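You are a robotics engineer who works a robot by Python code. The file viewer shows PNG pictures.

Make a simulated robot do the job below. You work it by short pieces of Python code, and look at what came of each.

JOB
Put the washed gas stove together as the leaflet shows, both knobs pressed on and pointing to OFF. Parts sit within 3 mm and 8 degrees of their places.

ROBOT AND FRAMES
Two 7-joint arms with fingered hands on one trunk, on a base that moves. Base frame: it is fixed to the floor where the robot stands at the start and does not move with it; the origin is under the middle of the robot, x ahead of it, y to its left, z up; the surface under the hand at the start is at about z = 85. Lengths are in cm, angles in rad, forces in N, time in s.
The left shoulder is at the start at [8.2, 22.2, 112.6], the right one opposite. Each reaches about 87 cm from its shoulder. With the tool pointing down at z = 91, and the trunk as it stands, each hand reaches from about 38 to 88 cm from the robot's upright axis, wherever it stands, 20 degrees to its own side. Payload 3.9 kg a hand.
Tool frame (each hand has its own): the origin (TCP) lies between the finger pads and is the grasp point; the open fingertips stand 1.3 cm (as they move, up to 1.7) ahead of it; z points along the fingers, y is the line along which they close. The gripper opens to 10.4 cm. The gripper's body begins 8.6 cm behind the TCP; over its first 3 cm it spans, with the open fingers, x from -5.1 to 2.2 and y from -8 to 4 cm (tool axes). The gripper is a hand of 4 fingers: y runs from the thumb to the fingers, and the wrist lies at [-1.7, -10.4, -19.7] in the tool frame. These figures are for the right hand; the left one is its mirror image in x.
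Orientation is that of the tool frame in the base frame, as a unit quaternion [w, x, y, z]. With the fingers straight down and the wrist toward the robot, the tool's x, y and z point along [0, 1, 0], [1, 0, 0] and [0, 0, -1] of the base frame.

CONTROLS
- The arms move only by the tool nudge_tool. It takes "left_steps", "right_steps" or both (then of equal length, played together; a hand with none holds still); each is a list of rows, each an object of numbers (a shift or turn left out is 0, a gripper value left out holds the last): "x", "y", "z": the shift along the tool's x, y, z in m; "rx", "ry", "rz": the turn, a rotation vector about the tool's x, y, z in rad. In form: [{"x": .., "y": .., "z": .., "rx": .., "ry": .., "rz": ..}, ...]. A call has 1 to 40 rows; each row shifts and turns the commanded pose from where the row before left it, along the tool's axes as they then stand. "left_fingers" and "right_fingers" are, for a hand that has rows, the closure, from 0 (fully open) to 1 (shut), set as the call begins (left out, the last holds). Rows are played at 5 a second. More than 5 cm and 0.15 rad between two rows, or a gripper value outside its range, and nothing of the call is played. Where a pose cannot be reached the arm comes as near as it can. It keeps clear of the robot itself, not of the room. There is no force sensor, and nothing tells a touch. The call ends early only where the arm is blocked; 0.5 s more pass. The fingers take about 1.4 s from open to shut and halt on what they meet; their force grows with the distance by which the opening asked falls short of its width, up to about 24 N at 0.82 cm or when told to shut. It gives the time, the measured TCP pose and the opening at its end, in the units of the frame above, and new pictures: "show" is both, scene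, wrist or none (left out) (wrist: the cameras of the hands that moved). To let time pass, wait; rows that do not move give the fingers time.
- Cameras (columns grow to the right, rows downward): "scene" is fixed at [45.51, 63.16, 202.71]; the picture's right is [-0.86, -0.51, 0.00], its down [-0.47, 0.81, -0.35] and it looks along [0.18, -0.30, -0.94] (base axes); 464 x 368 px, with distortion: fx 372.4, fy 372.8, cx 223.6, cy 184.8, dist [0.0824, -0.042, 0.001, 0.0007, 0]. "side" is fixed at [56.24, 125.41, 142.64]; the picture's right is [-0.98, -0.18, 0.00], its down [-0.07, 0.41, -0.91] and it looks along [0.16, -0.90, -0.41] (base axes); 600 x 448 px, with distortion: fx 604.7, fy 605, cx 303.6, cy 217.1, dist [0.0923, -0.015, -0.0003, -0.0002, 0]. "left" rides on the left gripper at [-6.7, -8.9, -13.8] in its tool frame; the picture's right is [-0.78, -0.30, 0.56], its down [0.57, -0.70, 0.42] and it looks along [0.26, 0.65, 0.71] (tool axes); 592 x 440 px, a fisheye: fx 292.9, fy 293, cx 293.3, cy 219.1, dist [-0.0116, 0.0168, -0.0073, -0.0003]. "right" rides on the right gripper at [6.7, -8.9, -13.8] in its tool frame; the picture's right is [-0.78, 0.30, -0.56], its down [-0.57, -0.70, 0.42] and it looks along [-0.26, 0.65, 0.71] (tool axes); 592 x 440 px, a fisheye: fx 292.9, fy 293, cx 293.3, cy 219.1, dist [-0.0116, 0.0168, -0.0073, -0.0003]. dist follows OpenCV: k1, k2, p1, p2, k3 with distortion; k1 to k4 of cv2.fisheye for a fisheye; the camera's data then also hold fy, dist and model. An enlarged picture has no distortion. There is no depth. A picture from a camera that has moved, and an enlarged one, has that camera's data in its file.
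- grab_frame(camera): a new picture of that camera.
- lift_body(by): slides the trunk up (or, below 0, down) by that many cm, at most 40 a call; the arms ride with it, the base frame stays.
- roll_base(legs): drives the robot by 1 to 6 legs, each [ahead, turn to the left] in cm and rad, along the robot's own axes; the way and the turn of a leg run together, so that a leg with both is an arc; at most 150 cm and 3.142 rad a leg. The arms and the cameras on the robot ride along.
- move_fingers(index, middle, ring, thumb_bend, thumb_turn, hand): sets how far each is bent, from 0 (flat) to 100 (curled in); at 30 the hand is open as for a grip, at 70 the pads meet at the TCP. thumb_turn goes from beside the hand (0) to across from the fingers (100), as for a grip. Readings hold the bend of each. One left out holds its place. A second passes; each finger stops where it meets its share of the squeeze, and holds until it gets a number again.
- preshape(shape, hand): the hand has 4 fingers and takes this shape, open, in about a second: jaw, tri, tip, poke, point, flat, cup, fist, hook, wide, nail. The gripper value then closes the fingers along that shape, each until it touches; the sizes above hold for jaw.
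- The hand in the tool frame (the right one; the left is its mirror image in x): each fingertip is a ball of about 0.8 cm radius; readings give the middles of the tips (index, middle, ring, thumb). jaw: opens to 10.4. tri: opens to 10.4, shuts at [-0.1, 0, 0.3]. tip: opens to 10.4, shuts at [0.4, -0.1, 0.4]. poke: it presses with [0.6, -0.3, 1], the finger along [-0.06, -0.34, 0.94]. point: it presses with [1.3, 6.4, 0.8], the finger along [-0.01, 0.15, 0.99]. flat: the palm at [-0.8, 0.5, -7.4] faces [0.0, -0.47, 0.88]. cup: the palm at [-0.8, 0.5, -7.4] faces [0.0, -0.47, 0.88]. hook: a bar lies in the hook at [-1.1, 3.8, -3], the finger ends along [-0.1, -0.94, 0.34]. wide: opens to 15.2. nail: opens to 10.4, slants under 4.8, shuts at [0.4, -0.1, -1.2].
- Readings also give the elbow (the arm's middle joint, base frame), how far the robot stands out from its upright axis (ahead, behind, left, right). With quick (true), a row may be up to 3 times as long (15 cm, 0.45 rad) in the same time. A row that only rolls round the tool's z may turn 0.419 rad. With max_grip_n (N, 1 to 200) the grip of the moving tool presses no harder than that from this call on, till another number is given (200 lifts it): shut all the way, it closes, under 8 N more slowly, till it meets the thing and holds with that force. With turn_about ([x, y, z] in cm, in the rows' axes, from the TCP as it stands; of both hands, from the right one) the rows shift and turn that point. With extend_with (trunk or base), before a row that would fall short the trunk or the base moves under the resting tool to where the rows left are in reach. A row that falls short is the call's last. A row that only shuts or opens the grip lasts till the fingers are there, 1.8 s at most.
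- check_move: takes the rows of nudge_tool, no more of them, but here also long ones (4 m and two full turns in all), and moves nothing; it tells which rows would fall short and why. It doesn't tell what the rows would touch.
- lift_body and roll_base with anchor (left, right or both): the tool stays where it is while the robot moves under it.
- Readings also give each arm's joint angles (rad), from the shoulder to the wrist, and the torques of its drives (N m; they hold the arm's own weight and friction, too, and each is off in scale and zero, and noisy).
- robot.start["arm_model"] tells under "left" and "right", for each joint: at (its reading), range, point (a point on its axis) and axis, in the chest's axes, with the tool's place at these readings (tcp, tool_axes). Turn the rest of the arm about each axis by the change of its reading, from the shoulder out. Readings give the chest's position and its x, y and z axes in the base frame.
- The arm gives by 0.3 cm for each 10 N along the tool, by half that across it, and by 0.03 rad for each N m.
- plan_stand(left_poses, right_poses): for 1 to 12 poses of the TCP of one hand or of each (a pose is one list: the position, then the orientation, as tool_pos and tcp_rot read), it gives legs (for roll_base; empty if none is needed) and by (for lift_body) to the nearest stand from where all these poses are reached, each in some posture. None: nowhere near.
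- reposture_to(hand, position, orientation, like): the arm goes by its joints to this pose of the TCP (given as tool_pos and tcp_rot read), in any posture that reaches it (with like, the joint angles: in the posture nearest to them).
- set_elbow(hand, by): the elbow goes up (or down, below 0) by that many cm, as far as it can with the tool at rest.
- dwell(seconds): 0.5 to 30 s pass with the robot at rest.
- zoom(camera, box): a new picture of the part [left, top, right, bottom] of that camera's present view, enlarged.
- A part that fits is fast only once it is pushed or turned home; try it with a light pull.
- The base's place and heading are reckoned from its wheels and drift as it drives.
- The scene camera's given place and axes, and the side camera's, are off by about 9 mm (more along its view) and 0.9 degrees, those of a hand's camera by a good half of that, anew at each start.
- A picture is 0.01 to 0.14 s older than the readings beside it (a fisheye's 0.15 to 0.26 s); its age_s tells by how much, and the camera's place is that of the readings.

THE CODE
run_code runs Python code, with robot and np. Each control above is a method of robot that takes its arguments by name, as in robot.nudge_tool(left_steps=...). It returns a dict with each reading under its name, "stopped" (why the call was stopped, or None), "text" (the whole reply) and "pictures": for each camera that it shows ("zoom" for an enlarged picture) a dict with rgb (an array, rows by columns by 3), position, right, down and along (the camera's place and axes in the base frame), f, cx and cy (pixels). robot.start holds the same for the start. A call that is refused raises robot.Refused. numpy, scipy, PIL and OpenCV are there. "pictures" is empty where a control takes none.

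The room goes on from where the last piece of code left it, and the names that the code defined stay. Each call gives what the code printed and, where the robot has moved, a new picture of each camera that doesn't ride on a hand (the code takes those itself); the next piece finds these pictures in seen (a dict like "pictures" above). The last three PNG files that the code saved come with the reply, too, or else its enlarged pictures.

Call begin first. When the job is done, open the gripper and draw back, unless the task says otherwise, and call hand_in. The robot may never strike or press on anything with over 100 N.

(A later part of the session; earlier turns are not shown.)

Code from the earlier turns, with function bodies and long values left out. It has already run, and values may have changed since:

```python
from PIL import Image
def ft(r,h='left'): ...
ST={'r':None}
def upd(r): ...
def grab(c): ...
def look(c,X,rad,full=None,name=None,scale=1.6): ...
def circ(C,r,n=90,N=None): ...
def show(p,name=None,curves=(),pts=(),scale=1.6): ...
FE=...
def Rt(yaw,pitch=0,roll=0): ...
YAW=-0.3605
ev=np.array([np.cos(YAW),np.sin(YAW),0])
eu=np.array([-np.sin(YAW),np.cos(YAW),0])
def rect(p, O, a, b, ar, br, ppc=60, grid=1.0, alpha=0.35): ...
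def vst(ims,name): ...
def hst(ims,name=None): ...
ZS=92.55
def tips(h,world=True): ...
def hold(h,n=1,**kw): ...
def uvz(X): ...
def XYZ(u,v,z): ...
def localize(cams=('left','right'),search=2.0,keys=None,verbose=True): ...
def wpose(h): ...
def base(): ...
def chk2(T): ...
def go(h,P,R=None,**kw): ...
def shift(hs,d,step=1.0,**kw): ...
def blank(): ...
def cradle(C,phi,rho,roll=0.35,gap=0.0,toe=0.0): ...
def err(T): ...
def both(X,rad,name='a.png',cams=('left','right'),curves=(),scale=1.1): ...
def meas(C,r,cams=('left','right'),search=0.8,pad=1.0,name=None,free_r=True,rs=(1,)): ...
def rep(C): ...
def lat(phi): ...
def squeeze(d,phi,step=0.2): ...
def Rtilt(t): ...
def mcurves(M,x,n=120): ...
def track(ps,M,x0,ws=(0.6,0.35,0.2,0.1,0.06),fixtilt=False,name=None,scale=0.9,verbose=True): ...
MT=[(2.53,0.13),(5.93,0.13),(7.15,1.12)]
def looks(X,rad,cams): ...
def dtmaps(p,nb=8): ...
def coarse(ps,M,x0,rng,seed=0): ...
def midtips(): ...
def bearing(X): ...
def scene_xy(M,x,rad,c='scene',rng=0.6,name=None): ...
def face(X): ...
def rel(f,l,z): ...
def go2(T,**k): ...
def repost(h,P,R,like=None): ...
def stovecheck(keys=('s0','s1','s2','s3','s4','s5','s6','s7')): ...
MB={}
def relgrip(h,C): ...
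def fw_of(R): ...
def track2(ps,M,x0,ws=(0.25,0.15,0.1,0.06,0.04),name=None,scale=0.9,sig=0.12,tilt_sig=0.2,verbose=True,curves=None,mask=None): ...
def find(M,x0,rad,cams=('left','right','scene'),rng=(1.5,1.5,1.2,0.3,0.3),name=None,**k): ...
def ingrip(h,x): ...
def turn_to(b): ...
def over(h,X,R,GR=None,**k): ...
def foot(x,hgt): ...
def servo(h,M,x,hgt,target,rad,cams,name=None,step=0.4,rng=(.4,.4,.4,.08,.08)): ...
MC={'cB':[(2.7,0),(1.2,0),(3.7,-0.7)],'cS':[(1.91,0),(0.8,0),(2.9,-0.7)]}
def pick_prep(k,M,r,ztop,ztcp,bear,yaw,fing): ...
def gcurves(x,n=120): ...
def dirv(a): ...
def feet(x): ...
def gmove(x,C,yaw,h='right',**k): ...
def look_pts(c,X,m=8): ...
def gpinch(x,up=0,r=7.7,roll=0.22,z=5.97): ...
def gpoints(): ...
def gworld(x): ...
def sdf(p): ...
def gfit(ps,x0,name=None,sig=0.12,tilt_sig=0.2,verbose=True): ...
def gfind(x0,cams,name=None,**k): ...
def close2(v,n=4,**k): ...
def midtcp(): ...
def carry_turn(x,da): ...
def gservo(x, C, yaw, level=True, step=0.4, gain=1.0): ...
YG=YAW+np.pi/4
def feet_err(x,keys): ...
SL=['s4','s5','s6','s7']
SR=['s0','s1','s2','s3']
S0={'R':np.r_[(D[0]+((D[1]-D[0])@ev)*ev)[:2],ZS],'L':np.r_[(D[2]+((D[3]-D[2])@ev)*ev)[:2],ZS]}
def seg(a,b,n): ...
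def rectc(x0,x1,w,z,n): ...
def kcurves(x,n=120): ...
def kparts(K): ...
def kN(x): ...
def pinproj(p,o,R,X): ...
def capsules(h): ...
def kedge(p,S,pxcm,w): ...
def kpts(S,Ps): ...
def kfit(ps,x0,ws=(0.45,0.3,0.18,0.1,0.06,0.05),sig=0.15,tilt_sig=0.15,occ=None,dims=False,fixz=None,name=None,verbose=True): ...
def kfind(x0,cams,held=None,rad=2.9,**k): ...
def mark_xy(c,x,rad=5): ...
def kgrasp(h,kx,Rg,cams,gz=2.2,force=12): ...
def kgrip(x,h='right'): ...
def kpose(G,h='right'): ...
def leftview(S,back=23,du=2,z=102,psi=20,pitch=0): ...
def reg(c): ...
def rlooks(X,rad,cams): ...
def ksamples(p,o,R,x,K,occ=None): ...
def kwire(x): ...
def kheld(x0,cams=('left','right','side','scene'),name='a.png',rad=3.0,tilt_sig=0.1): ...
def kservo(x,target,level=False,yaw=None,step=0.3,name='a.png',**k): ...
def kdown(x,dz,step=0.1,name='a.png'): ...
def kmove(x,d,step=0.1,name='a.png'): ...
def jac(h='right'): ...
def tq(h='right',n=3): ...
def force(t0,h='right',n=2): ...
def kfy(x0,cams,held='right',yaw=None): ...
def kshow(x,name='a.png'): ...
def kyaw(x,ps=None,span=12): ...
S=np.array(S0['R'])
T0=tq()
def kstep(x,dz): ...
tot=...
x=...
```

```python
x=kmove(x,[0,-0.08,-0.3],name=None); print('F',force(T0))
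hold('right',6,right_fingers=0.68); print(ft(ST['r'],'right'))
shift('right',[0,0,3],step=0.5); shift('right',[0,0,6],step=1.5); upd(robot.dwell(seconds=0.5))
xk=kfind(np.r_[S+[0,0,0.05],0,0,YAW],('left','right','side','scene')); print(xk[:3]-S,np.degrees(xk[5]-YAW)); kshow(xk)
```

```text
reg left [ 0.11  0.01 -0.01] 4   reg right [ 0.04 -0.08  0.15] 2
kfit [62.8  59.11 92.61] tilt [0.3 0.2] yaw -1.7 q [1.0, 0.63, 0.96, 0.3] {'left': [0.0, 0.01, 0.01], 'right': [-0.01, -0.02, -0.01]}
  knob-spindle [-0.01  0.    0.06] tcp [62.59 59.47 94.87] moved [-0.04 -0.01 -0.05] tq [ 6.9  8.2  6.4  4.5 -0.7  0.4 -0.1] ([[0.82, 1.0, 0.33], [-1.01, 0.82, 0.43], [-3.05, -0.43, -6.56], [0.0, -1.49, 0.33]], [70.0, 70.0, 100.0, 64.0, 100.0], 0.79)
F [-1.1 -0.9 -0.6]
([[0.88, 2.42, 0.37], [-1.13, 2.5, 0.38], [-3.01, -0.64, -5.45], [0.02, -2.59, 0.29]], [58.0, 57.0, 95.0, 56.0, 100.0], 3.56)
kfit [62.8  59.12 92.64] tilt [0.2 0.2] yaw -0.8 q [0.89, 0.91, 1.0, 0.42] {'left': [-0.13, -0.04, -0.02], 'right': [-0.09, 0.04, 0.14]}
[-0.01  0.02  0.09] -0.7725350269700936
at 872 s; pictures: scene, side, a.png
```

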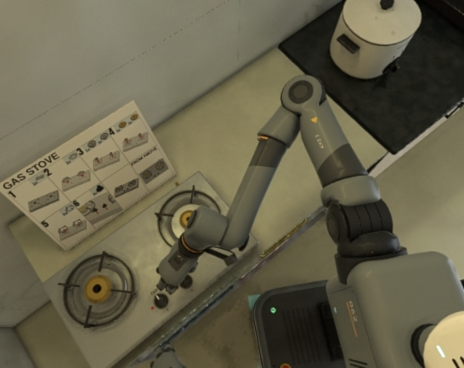

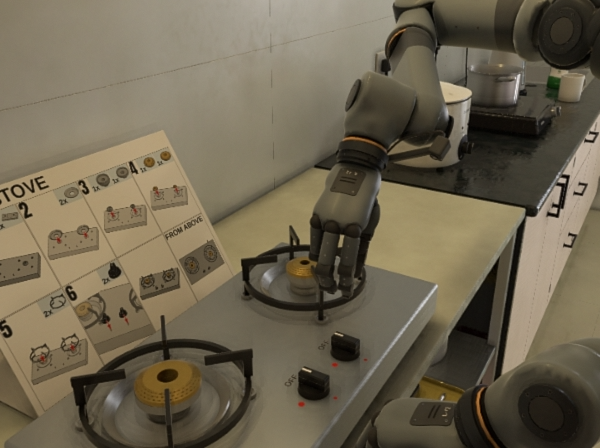

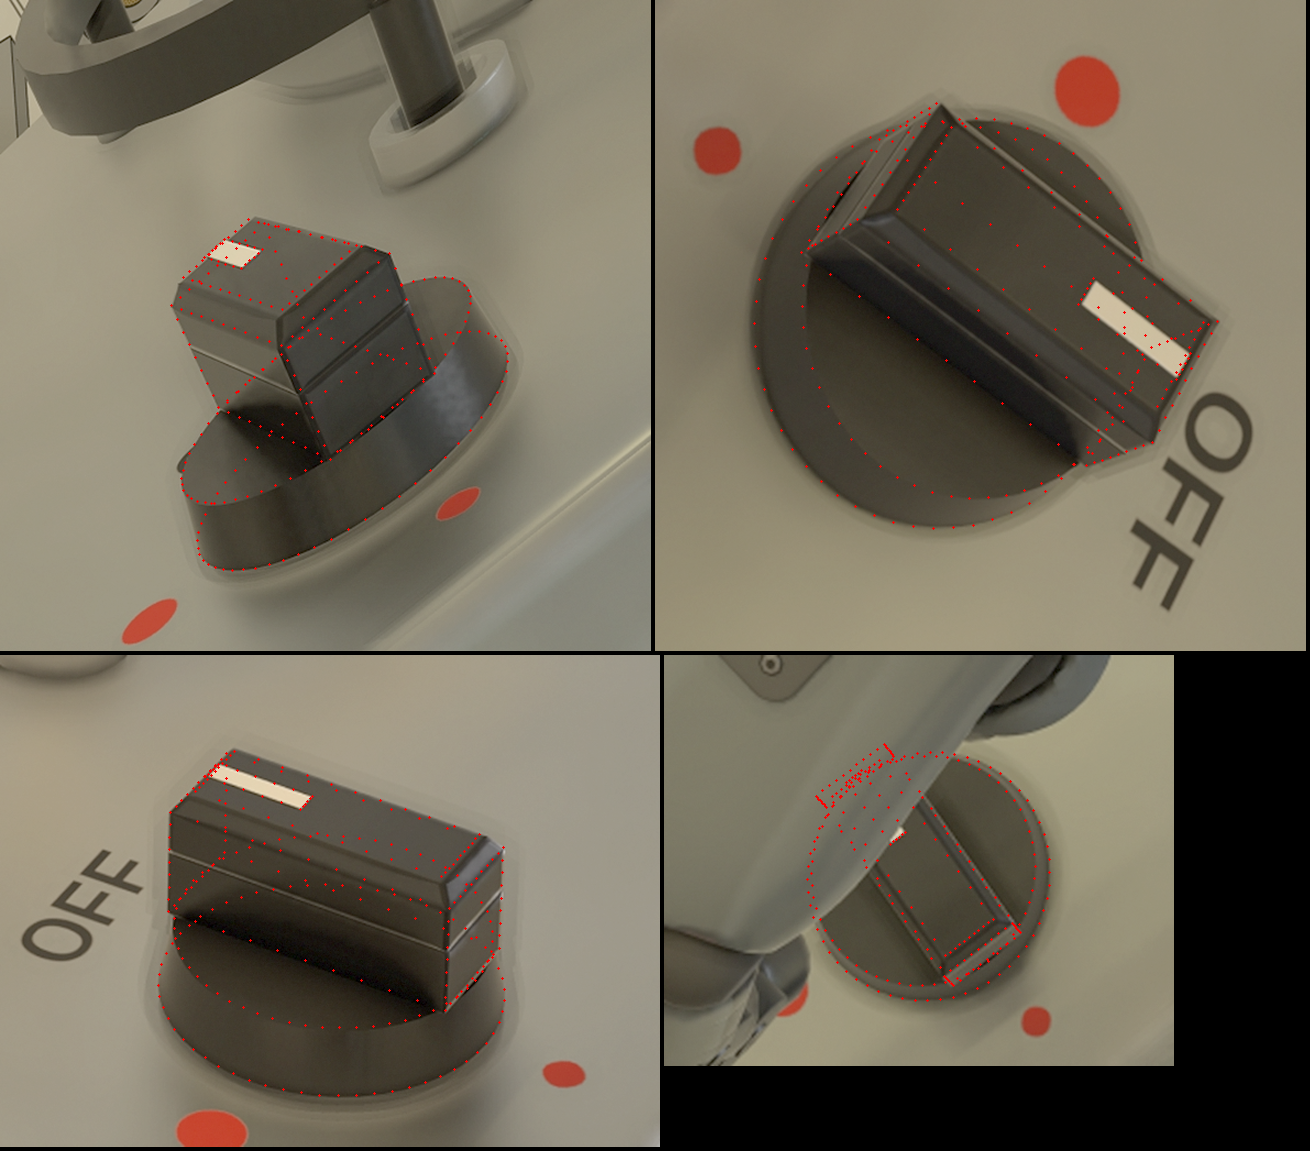

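```python
shift('left',np.array([0,0,22.])-4*ev,step=3)
go('left',rel(50,28,118),Rt(base()[1]))
shift('right',[0,0,5],step=2)
go('right',rel(42,-42,114),Rt(base()[1]+0.1),step=2)
upd(robot.nudge_tool(left_steps=[dict(x=0)]*6,right_steps=[dict(x=0)]*6,left_fingers=0.0,right_fingers=0.0))
print(uvz(wpose('left')[0]),uvz(wpose('right')[0]),uvz(tips('right')))
print(MT.keys() if isinstance(MT,dict) else MT, MB, MC, YG, SL, SR, FE)
```

```text
go {'left': ([-0.14, 0.03, -0.12], 0.005)}
go {'right': ([0.04, -0.17, 0.14], 0.003)}
[[105.54  -3.58 117.96]] [[ 64.54  53.92 114.14]] [[ 70.14  55.07 113.77]
 [ 69.53  57.31 113.73]
 [ 62.76  56.43 119.59]
 [ 59.02  51.52 114.01]]
[(2.53, 0.13), (5.93, 0.13), (7.15, 1.12)] {'bB': [(3.7, 0), (3.4000000000000004, 0), (1.2, -0.55)], 'bS': [(2.9, 0), (2.6, 0), (0.8, -0.55)]} {'cB': [(2.7, 0), (1.2, 0), (3.7, -0.7)], 'cS': [(1.91, 0), (0.8, 0), (2.9, -0.7)]} 0.4248981633974483 ['s4', 's5', 's6', 's7'] ['s0', 's1', 's2', 's3'] {'t1': (array([65.8 , 19.52, 85.14]), 2.5), 't2': (array([55.83,  1.69, 85.13]), 2.5), 'cB': (array([ 52.53, -13.91,  86.81]), np.float64(2.70025279855267)), 'cS': (array([46.1 , 15.93, 86.77]), 1.9), 'bR': (array([70.82, 43.99, 94.11]), 2.22), 'bL': (array([81.76, 73.04, 94.11]), 2.23), 's0': (array([74.59, 35.63, 93.11]), 0.95), 's1': (array([79.18, 47.81, 93.11]), 0.95), 's2': (array([67.  , 52.4 , 93.11]), 0.95), 's3': (array([62.41, 40.23, 93.11]), 0.95), 's4': (array([85.54, 64.65, 93.11]), 0.95), 's5': (array([90.14, 76.84, 93.11]), 0.95), 's6': (array([77.96, 81.43, 93.11]), 0.95), 's7': (array([73.36, 69.24, 93.11]), 0.95), 'hB': (array([52.13, 26.25, 87.85]), 1.2), 'hS': (array([37.88, -4.59, 87.85]), 0.8)}
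at 889 s; pictures: scene, side
```

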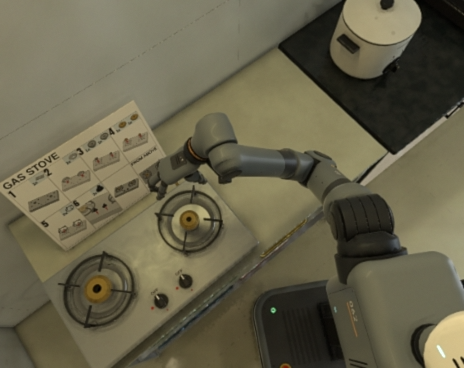

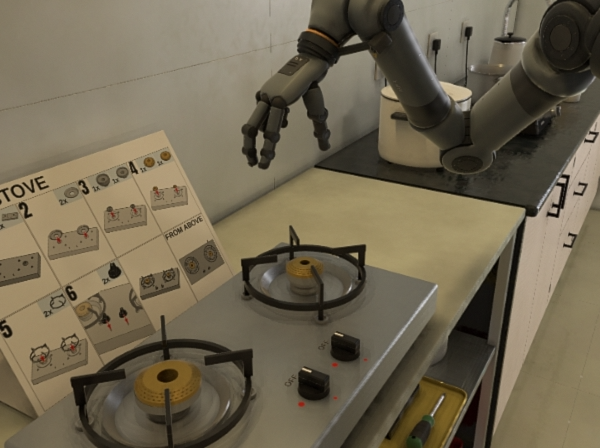

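```python
print('elbow',uvz(np.array(ST['r']['right_elbow'])),np.round(ST['r']['right_joint angles'],2))
localize(search=1.5)
stovecheck()
cams=('scene','side')
for nm,b,keys,mb,mc in (('L','bL',SL,'bB','cB'),('R','bR',SR,'bS','cS')):
    C=FE[b][0]; print('---',nm)
    try:
        g=gfind(np.r_[C[:2],99.0,0,0,YG],cams); print('support',g[:3]-np.r_[C[:2],0],np.degrees(g[3:5]).round(1),np.degrees(g[5]-YG).round(1)); feet_err(g,keys)
    except Exception as e: print('gfind',e)
    c=find(MC[mc],np.r_[C[:2],97.3,0,0],5,cams=cams,rng=(0.5,0.5,0.4,0.1,0.1)); print('cap',c[:3]-np.r_[C[:2],0],np.degrees(c[3:5]).round(1))
for nm in 'LR':
    Sx=np.array(S0[nm]); xk=kfind(np.r_[Sx+[0,0,0.05],0,0,YAW],('side','scene')); print('knob',nm,xk[:3]-Sx,np.degrees(xk[5]-YAW).round(1))
Cm=(FE['bL'][0]+FE['bR'][0])/2-3*ev
p=look('scene',Cm,32); a=rect(p,np.r_[Cm[:2],95.0],-eu,ev,(-32,32),(-20,20),16)
q=look('side',Cm,24); z=robot.zoom(camera='side',box=[130,215,240,310])['pictures']['zoom']['rgb']
vst([a,hst([q['rgb'],z])],'a.png')
```

```text
elbow [[ 33.77  37.18 109.45]] [-0.13  0.7   0.57  2.4   0.98 -1.74  0.11]
T [-1.1791, 1.3313, -0.0387] shift [0.03 0.1 ] n 4 med err 0.022
[('r', 'd3', -0.02, -0.04), ('r', 'd2', 0.01, -0.01), ('r', 'd1', -0.0, 0.01), ('r', 'd0', 0.02, 0.02)]
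stove {}
--- L
gfit [ 78.9   71.78 100.92] tilt [-8.   2.5] yaw 43.1 inside [0.53 0.4 ] {}
support [ -2.87  -1.25 100.92] [-8.   2.5] -1.9
feet-sockets [[-3.11, -1.3, 8.85], [-2.76, -1.6, 6.95], [-2.6, -1.22, 6.77], [-2.95, -0.91, 8.67]]
trk [81.63 72.98 97.33] tilt [0.2 0.1] q 0.99 {}
cap [-0.13 -0.06 97.33] [0.2 0.1]
--- R
gfit [70.89 43.97 92.51] tilt [-0.   0.2] yaw 44.7 inside [0.97 0.99] {}
support [ 0.07 -0.02 92.51] [-0.   0.2] -0.3
feet-sockets [[0.04, -0.07, -0.61], [0.1, -0.09, -0.63], [0.14, -0.03, -0.59], [0.08, -0.01, -0.58]]
trk [70.86 44.14 97.32] tilt [0.4 0.1] q 0.97 {}
cap [ 0.04  0.15 97.32] [0.4 0.1]
kfit [65.77 66.99 92.64] tilt [0.3 0.2] yaw 0.9 q [0.96, 0.95] {}
knob L [-0.02  0.02  0.09] 0.9
kfit [62.81 59.12 92.63] tilt [0.1 0.2] yaw -1.2 q [1.0, 1.0] {}
knob R [-0.01  0.02  0.08] -1.2
at 909 s; pictures: a.png
```

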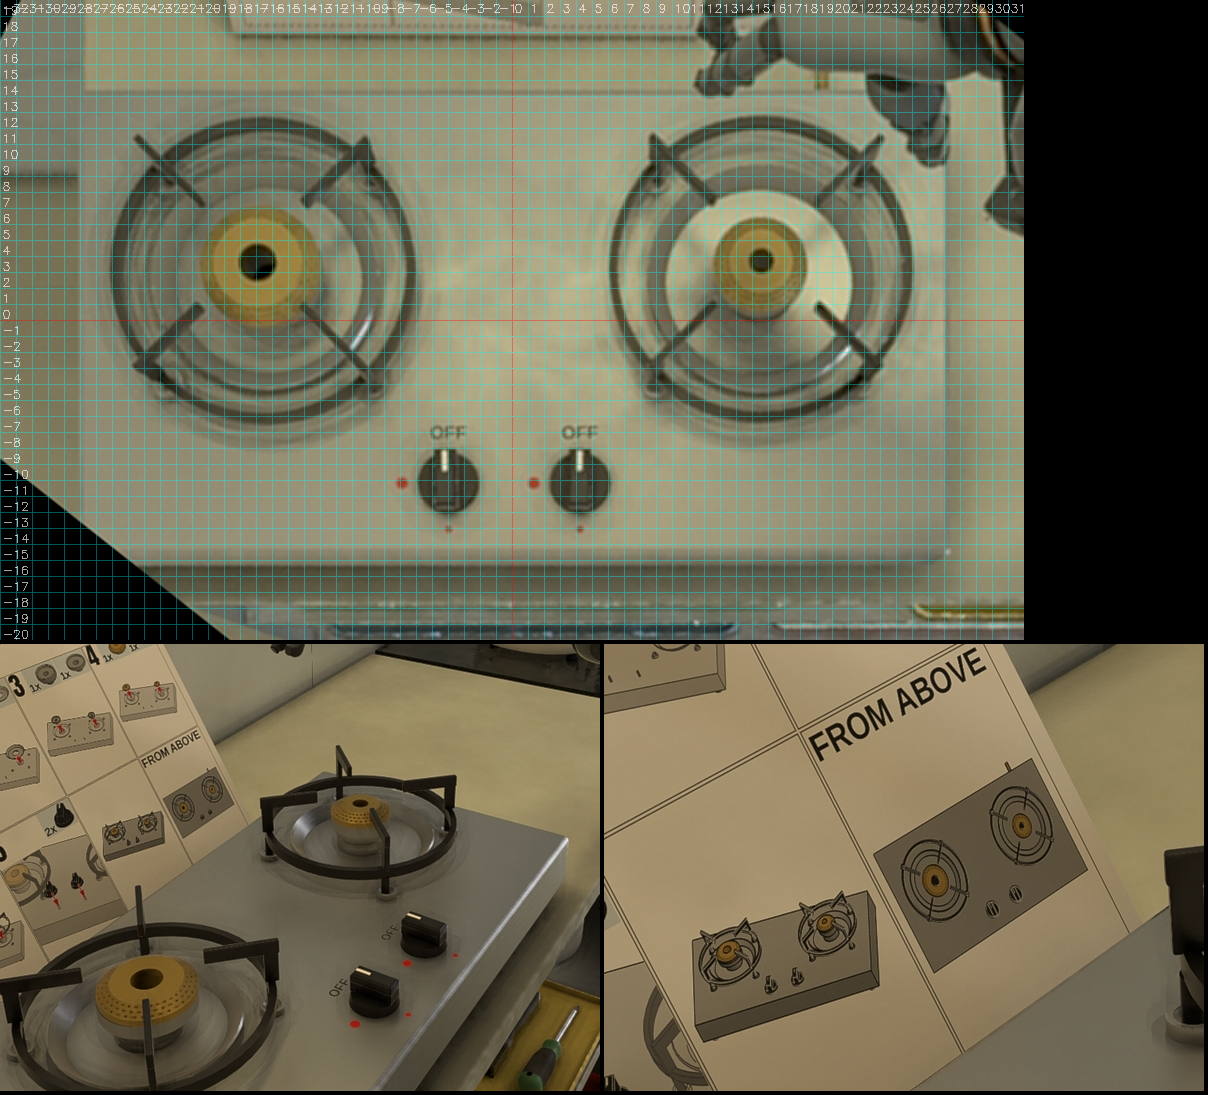

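```python
for nm,b,keys in (('L','bL',SL),('R','bR',SR)):
    C=FE[b][0]; print('---',nm)
    g=gfind(np.r_[C[:2],92.55,0,0,YG],cams); print('support',g[:3]-np.r_[C[:2],ZS],np.degrees(g[3:5]).round(1),np.degrees(g[5]-YG).round(1)); feet_err(g,keys)
    t=find(MT,np.r_[C[:2],92.55,0,0],8.5,cams=('scene','side','right') if nm=='R' else cams,rng=(0.4,0.4,0.3,0.05,0.05)); print('tray',t[:3]-np.r_[C[:2],ZS],np.degrees(t[3:5]).round(1))
ims=[]
for b in ('bL','bR'):
    for c in cams:
        p=look(c,FE[b][0]+[0,0,1],11); q=dict(p); q['rgb']=(255*(p['rgb']/255.)**0.7).astype(np.uint8); ims.append(show(q,scale=1.2))
vst([hst(ims[:2]),hst(ims[2:])],'a.png')
```

```text
--- L
gfit [81.76 73.02 92.51] tilt [0. 0.] yaw 44.6 inside [0.98 0.99] {}
support [-0.   -0.02 -0.04] [0. 0.] -0.4
feet-sockets [[-0.05, -0.04, -0.6], [0.02, -0.09, -0.6], [0.07, -0.0, -0.59], [-0.01, 0.05, -0.59]]
trk [81.89 73.08 92.66] tilt [-0.5 -0.2] q 0.61 {}
tray [0.13 0.04 0.11] [-0.5 -0.2]
--- R
gfit [70.88 43.97 92.52] tilt [-0.   0.1] yaw 44.8 inside [0.97 0.98] {}
support [ 0.07 -0.02 -0.03] [-0.   0.1] -0.2
feet-sockets [[0.05, -0.06, -0.6], [0.1, -0.07, -0.61], [0.12, -0.03, -0.59], [0.08, -0.01, -0.58]]
trk [70.65 43.97 92.81] tilt [ 0.3 -0.4] q 0.64 {'right': [0.01, 0.07, -0.11]}
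tray [-0.17 -0.02  0.26] [ 0.3 -0.4]
at 922 s; pictures: a.png
```

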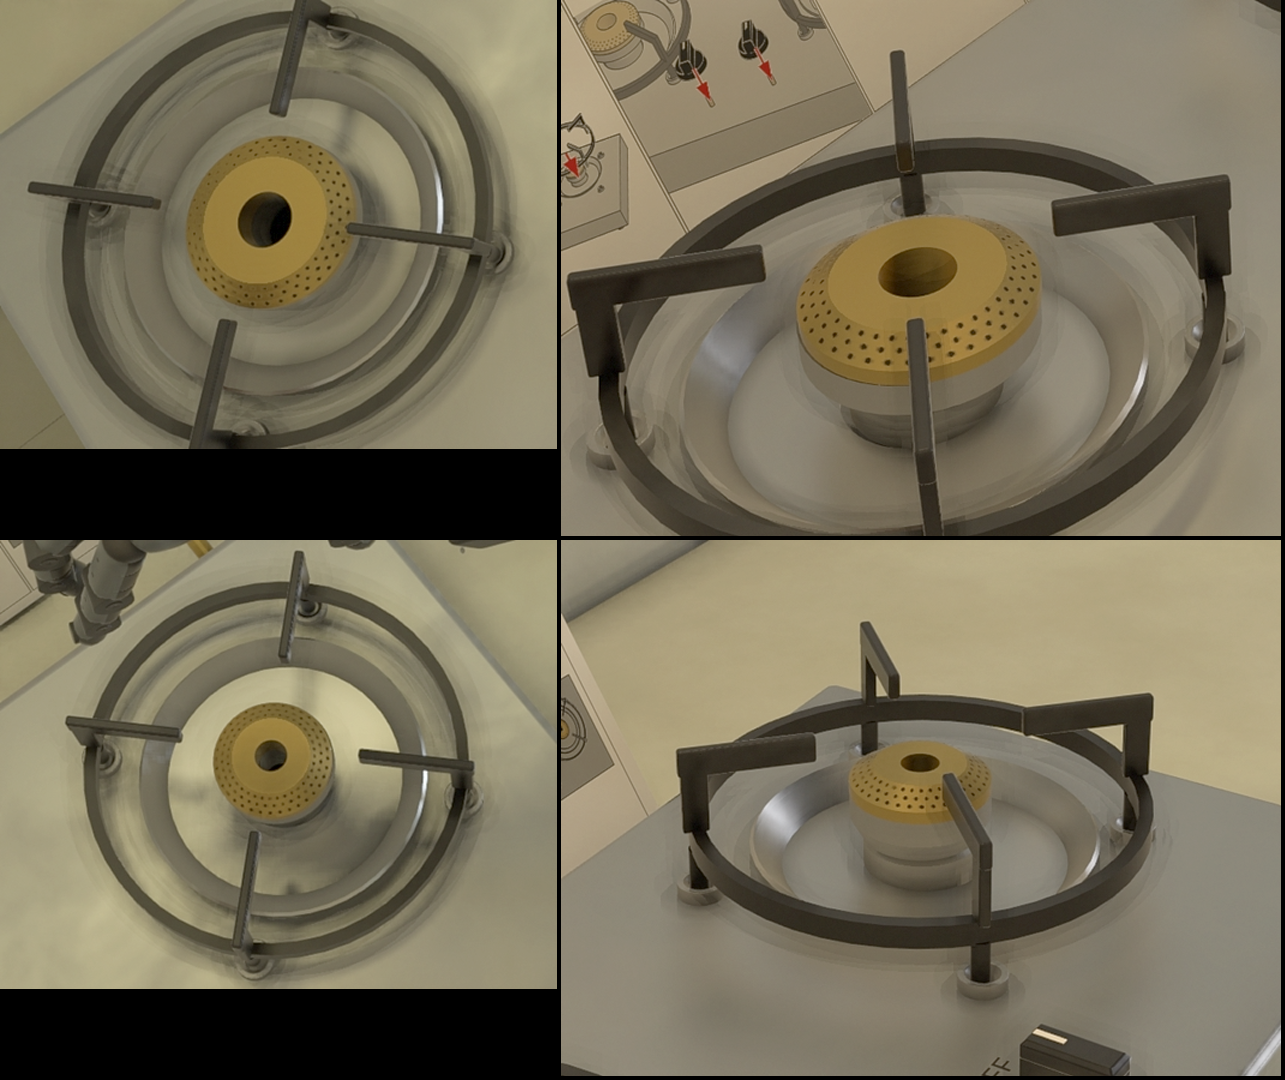

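```python
M2=MT[1:]
ims=[]
for nm,b in (('L','bL'),('R','bR')):
    C=FE[b][0]; ps=looks(np.r_[C[:2],93.0],8.5,cams)
    t=track2(ps,M2,np.r_[C[:2],ZS,0,0]); print(nm,'tray',t[:3]-np.r_[C[:2],ZS],np.degrees(t[3:5]).round(1))
    for p in ps:
        q=dict(p); q['rgb']=(255*(p['rgb']/255.)**0.7).astype(np.uint8); ims.append(show(q,curves=[circ(np.r_[C[:2],ZS+z],r,60) for r,z in M2],scale=1.3))
vst([hst(ims[:2]),hst(ims[2:])],'a.png')
```

```text
trk [81.89 73.09 92.66] tilt [-0.2  0.2] q 0.66 {}
L tray [0.12 0.05 0.11] [-0.2  0.2]
trk [70.69 43.99 92.75] tilt [-0.1 -0. ] q 0.71 {}
R tray [-0.13 -0.01  0.2 ] [-0.1 -0. ]
at 927 s; pictures: a.png
```

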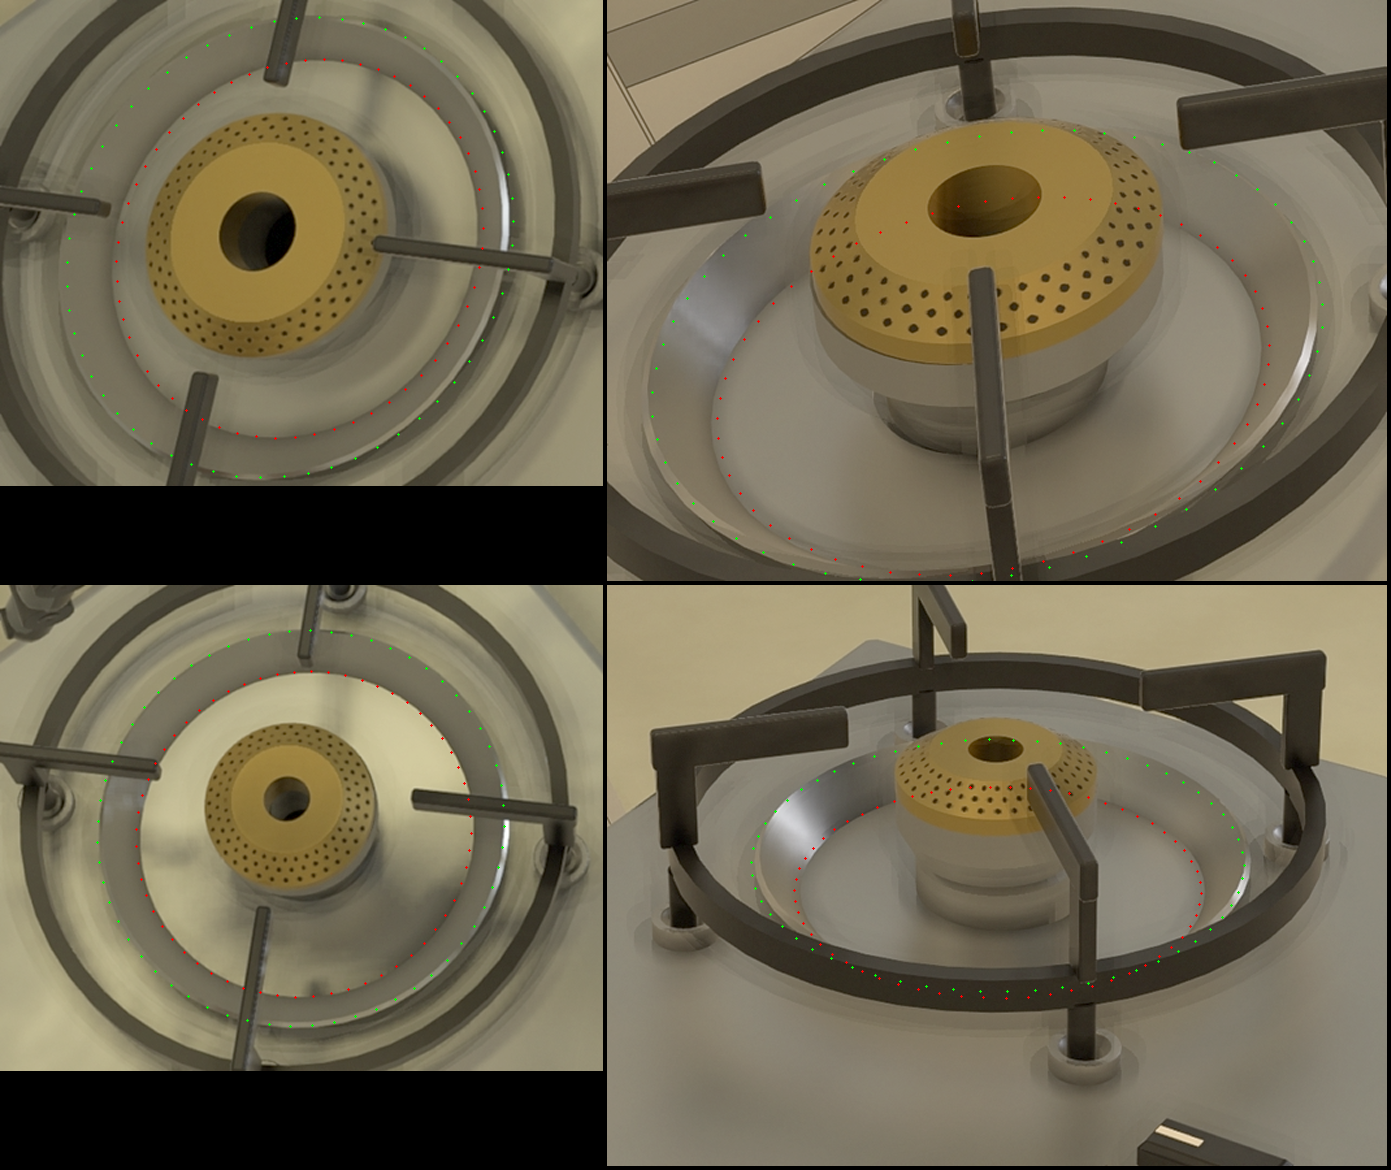

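```python
go('right',wpose('right')[0]+[0,0,5]-4*ev,step=2)
go('right',XYZ(42,46,119),Rt(base()[1]-0.6),step=2)
upd(robot.dwell(seconds=1.0))
print(uvz(wpose('right')[0]),uvz(np.array(ST['r']['right_elbow'])),uvz(wpose('left')[0]),ST['r']['left_gripper_width'],ST['r']['right_gripper_width'])
for nm in 'LR':
    Sx=np.array(S0[nm]); xk=kfind(np.r_[Sx+[0,0,0.05],0,0,YAW],('side','scene')); print('knob',nm,xk[:3]-Sx,np.degrees(xk[5]-YAW).round(1))
Image.fromarray(np.hstack([robot.start['pictures']['scene']['rgb'],grab('scene')['rgb']])).resize((1392,552)).save('a.png')
```

```text
go {'right': ([-0.23, -0.3, 0.0], 0.009)}
['right hand would fall short: row 1, 2, 3, 4, 5, 6 (row 1: joint 1, 4 at its end (1 is at the shoulder); short by 2.9 cm and 0.087 rad; another posture of the arm reaches the last pose; with extend_with the robot looks for a place from which the rows are in reach)']
Traceback (most recent call last):
  File "code148", line 2, in <module>
    go('right',XYZ(42,46,119),Rt(base()[1]-0.6),step=2)
    ~~^^^^^^^^^^^^^^^^^^^^^^^^^^^^^^^^^^^^^^^^^^^^^^^^^
  File "code22", line 56, in go
    def go(h,P,R=None,**kw): return go2({h:(np.array(P,float),wpose(h)[1] if R is None else R)},**kw)
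                                    ~~~^^^^^^^^^^^^^^^^^^^^^^^^^^^^^^^^^^^^^^^^^^^^^^^^^^^^^^^^^^^^^^
  File "code50", line 6, in go2
    if not t[0].startswith('every'): print(t); raise RuntimeError('not in reach')
                                               ^^^^^^^^^^^^^^^^^^^^^^^^^^^^^^^^^^
RuntimeError: not in reach
at 932 s; pictures: scene, side
```

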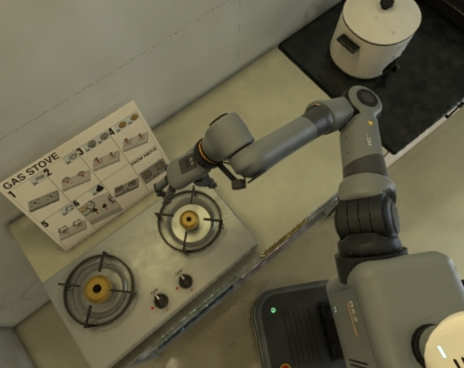

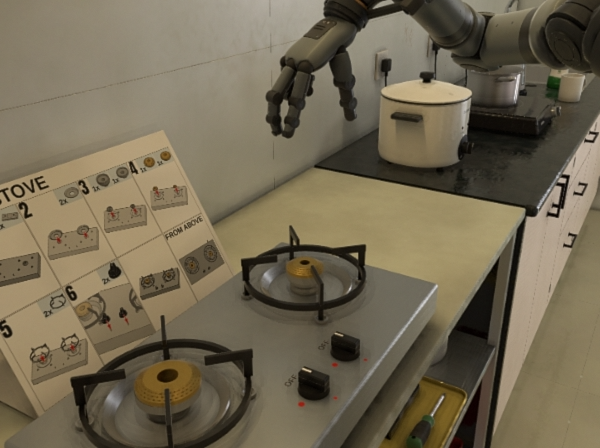

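```python
upd(robot.lift_body(by=8)); upd(robot.dwell(seconds=1.0))
print(uvz(wpose('right')[0]),uvz(wpose('left')[0]),ST['r']['left_gripper_width'],ST['r']['right_gripper_width'])
for nm in 'LR':
    Sx=np.array(S0[nm]); xk=kfind(np.r_[Sx+[0,0,0.05],0,0,YAW],('side','scene')); print('knob',nm,xk[:3]-Sx,np.degrees(xk[5]-YAW).round(1))
try:
    Image.fromarray(np.hstack([robot.start['pictures']['scene']['rgb'],grab('scene')['rgb']])).resize((1392,552)).save('a.png')
except Exception as e: print(e)
```

```text
[[ 64.49  49.85 127.09]] [[105.54  -3.64 126.08]] 9.73 9.61
kfit [65.77 66.99 92.64] tilt [0.3 0.1] yaw 1.0 q [0.96, 0.96] {}
knob L [-0.01  0.02  0.09] 1.0
kfit [62.8  59.12 92.63] tilt [0.1 0.2] yaw -1.1 q [1.0, 1.0] {}
knob R [-0.01  0.02  0.08] -1.1
at 940 s; pictures: scene, side, a.png
```

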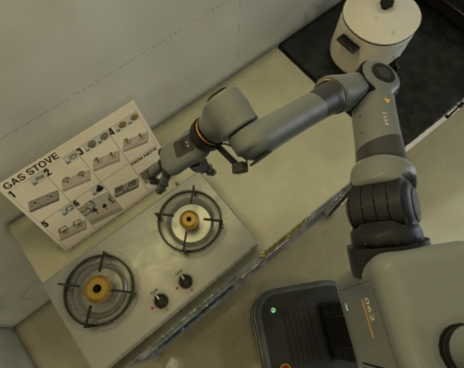

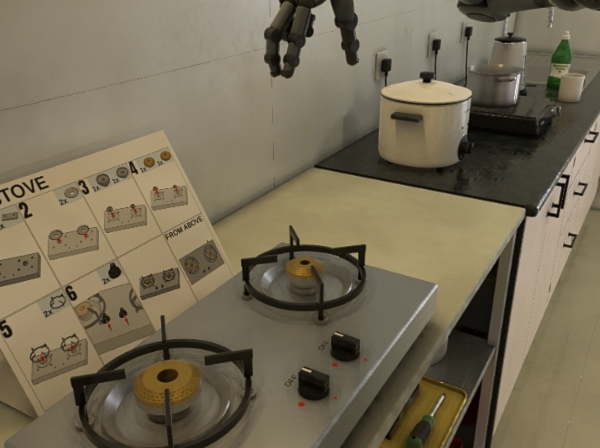

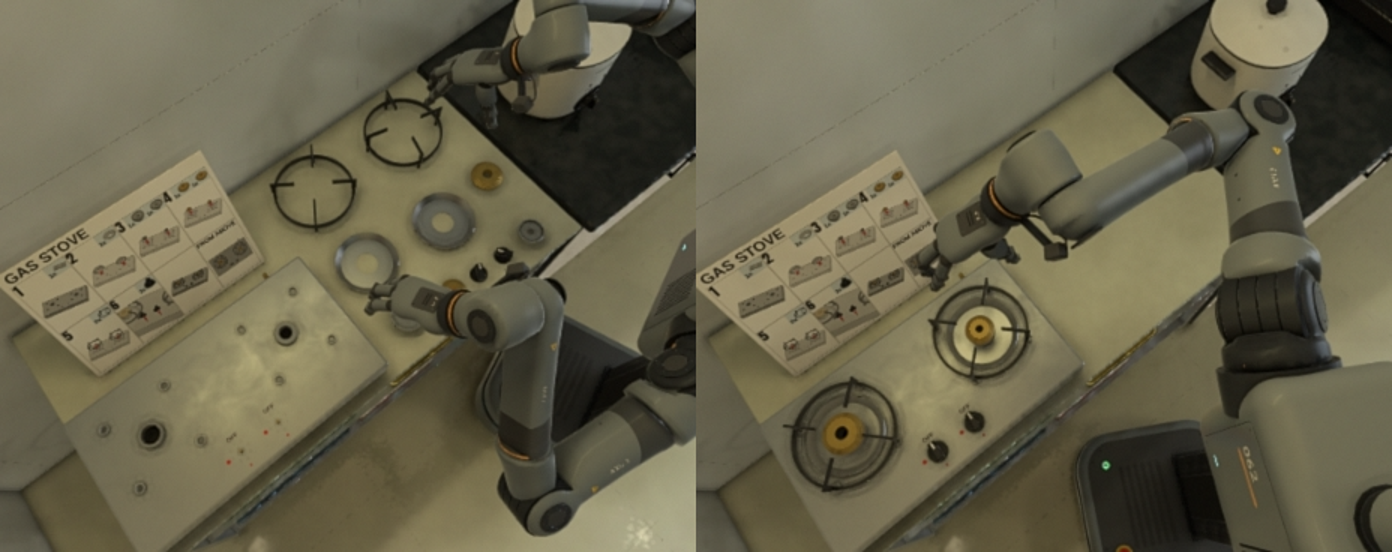

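Request:
hand_in()

```text
Handed in.
```

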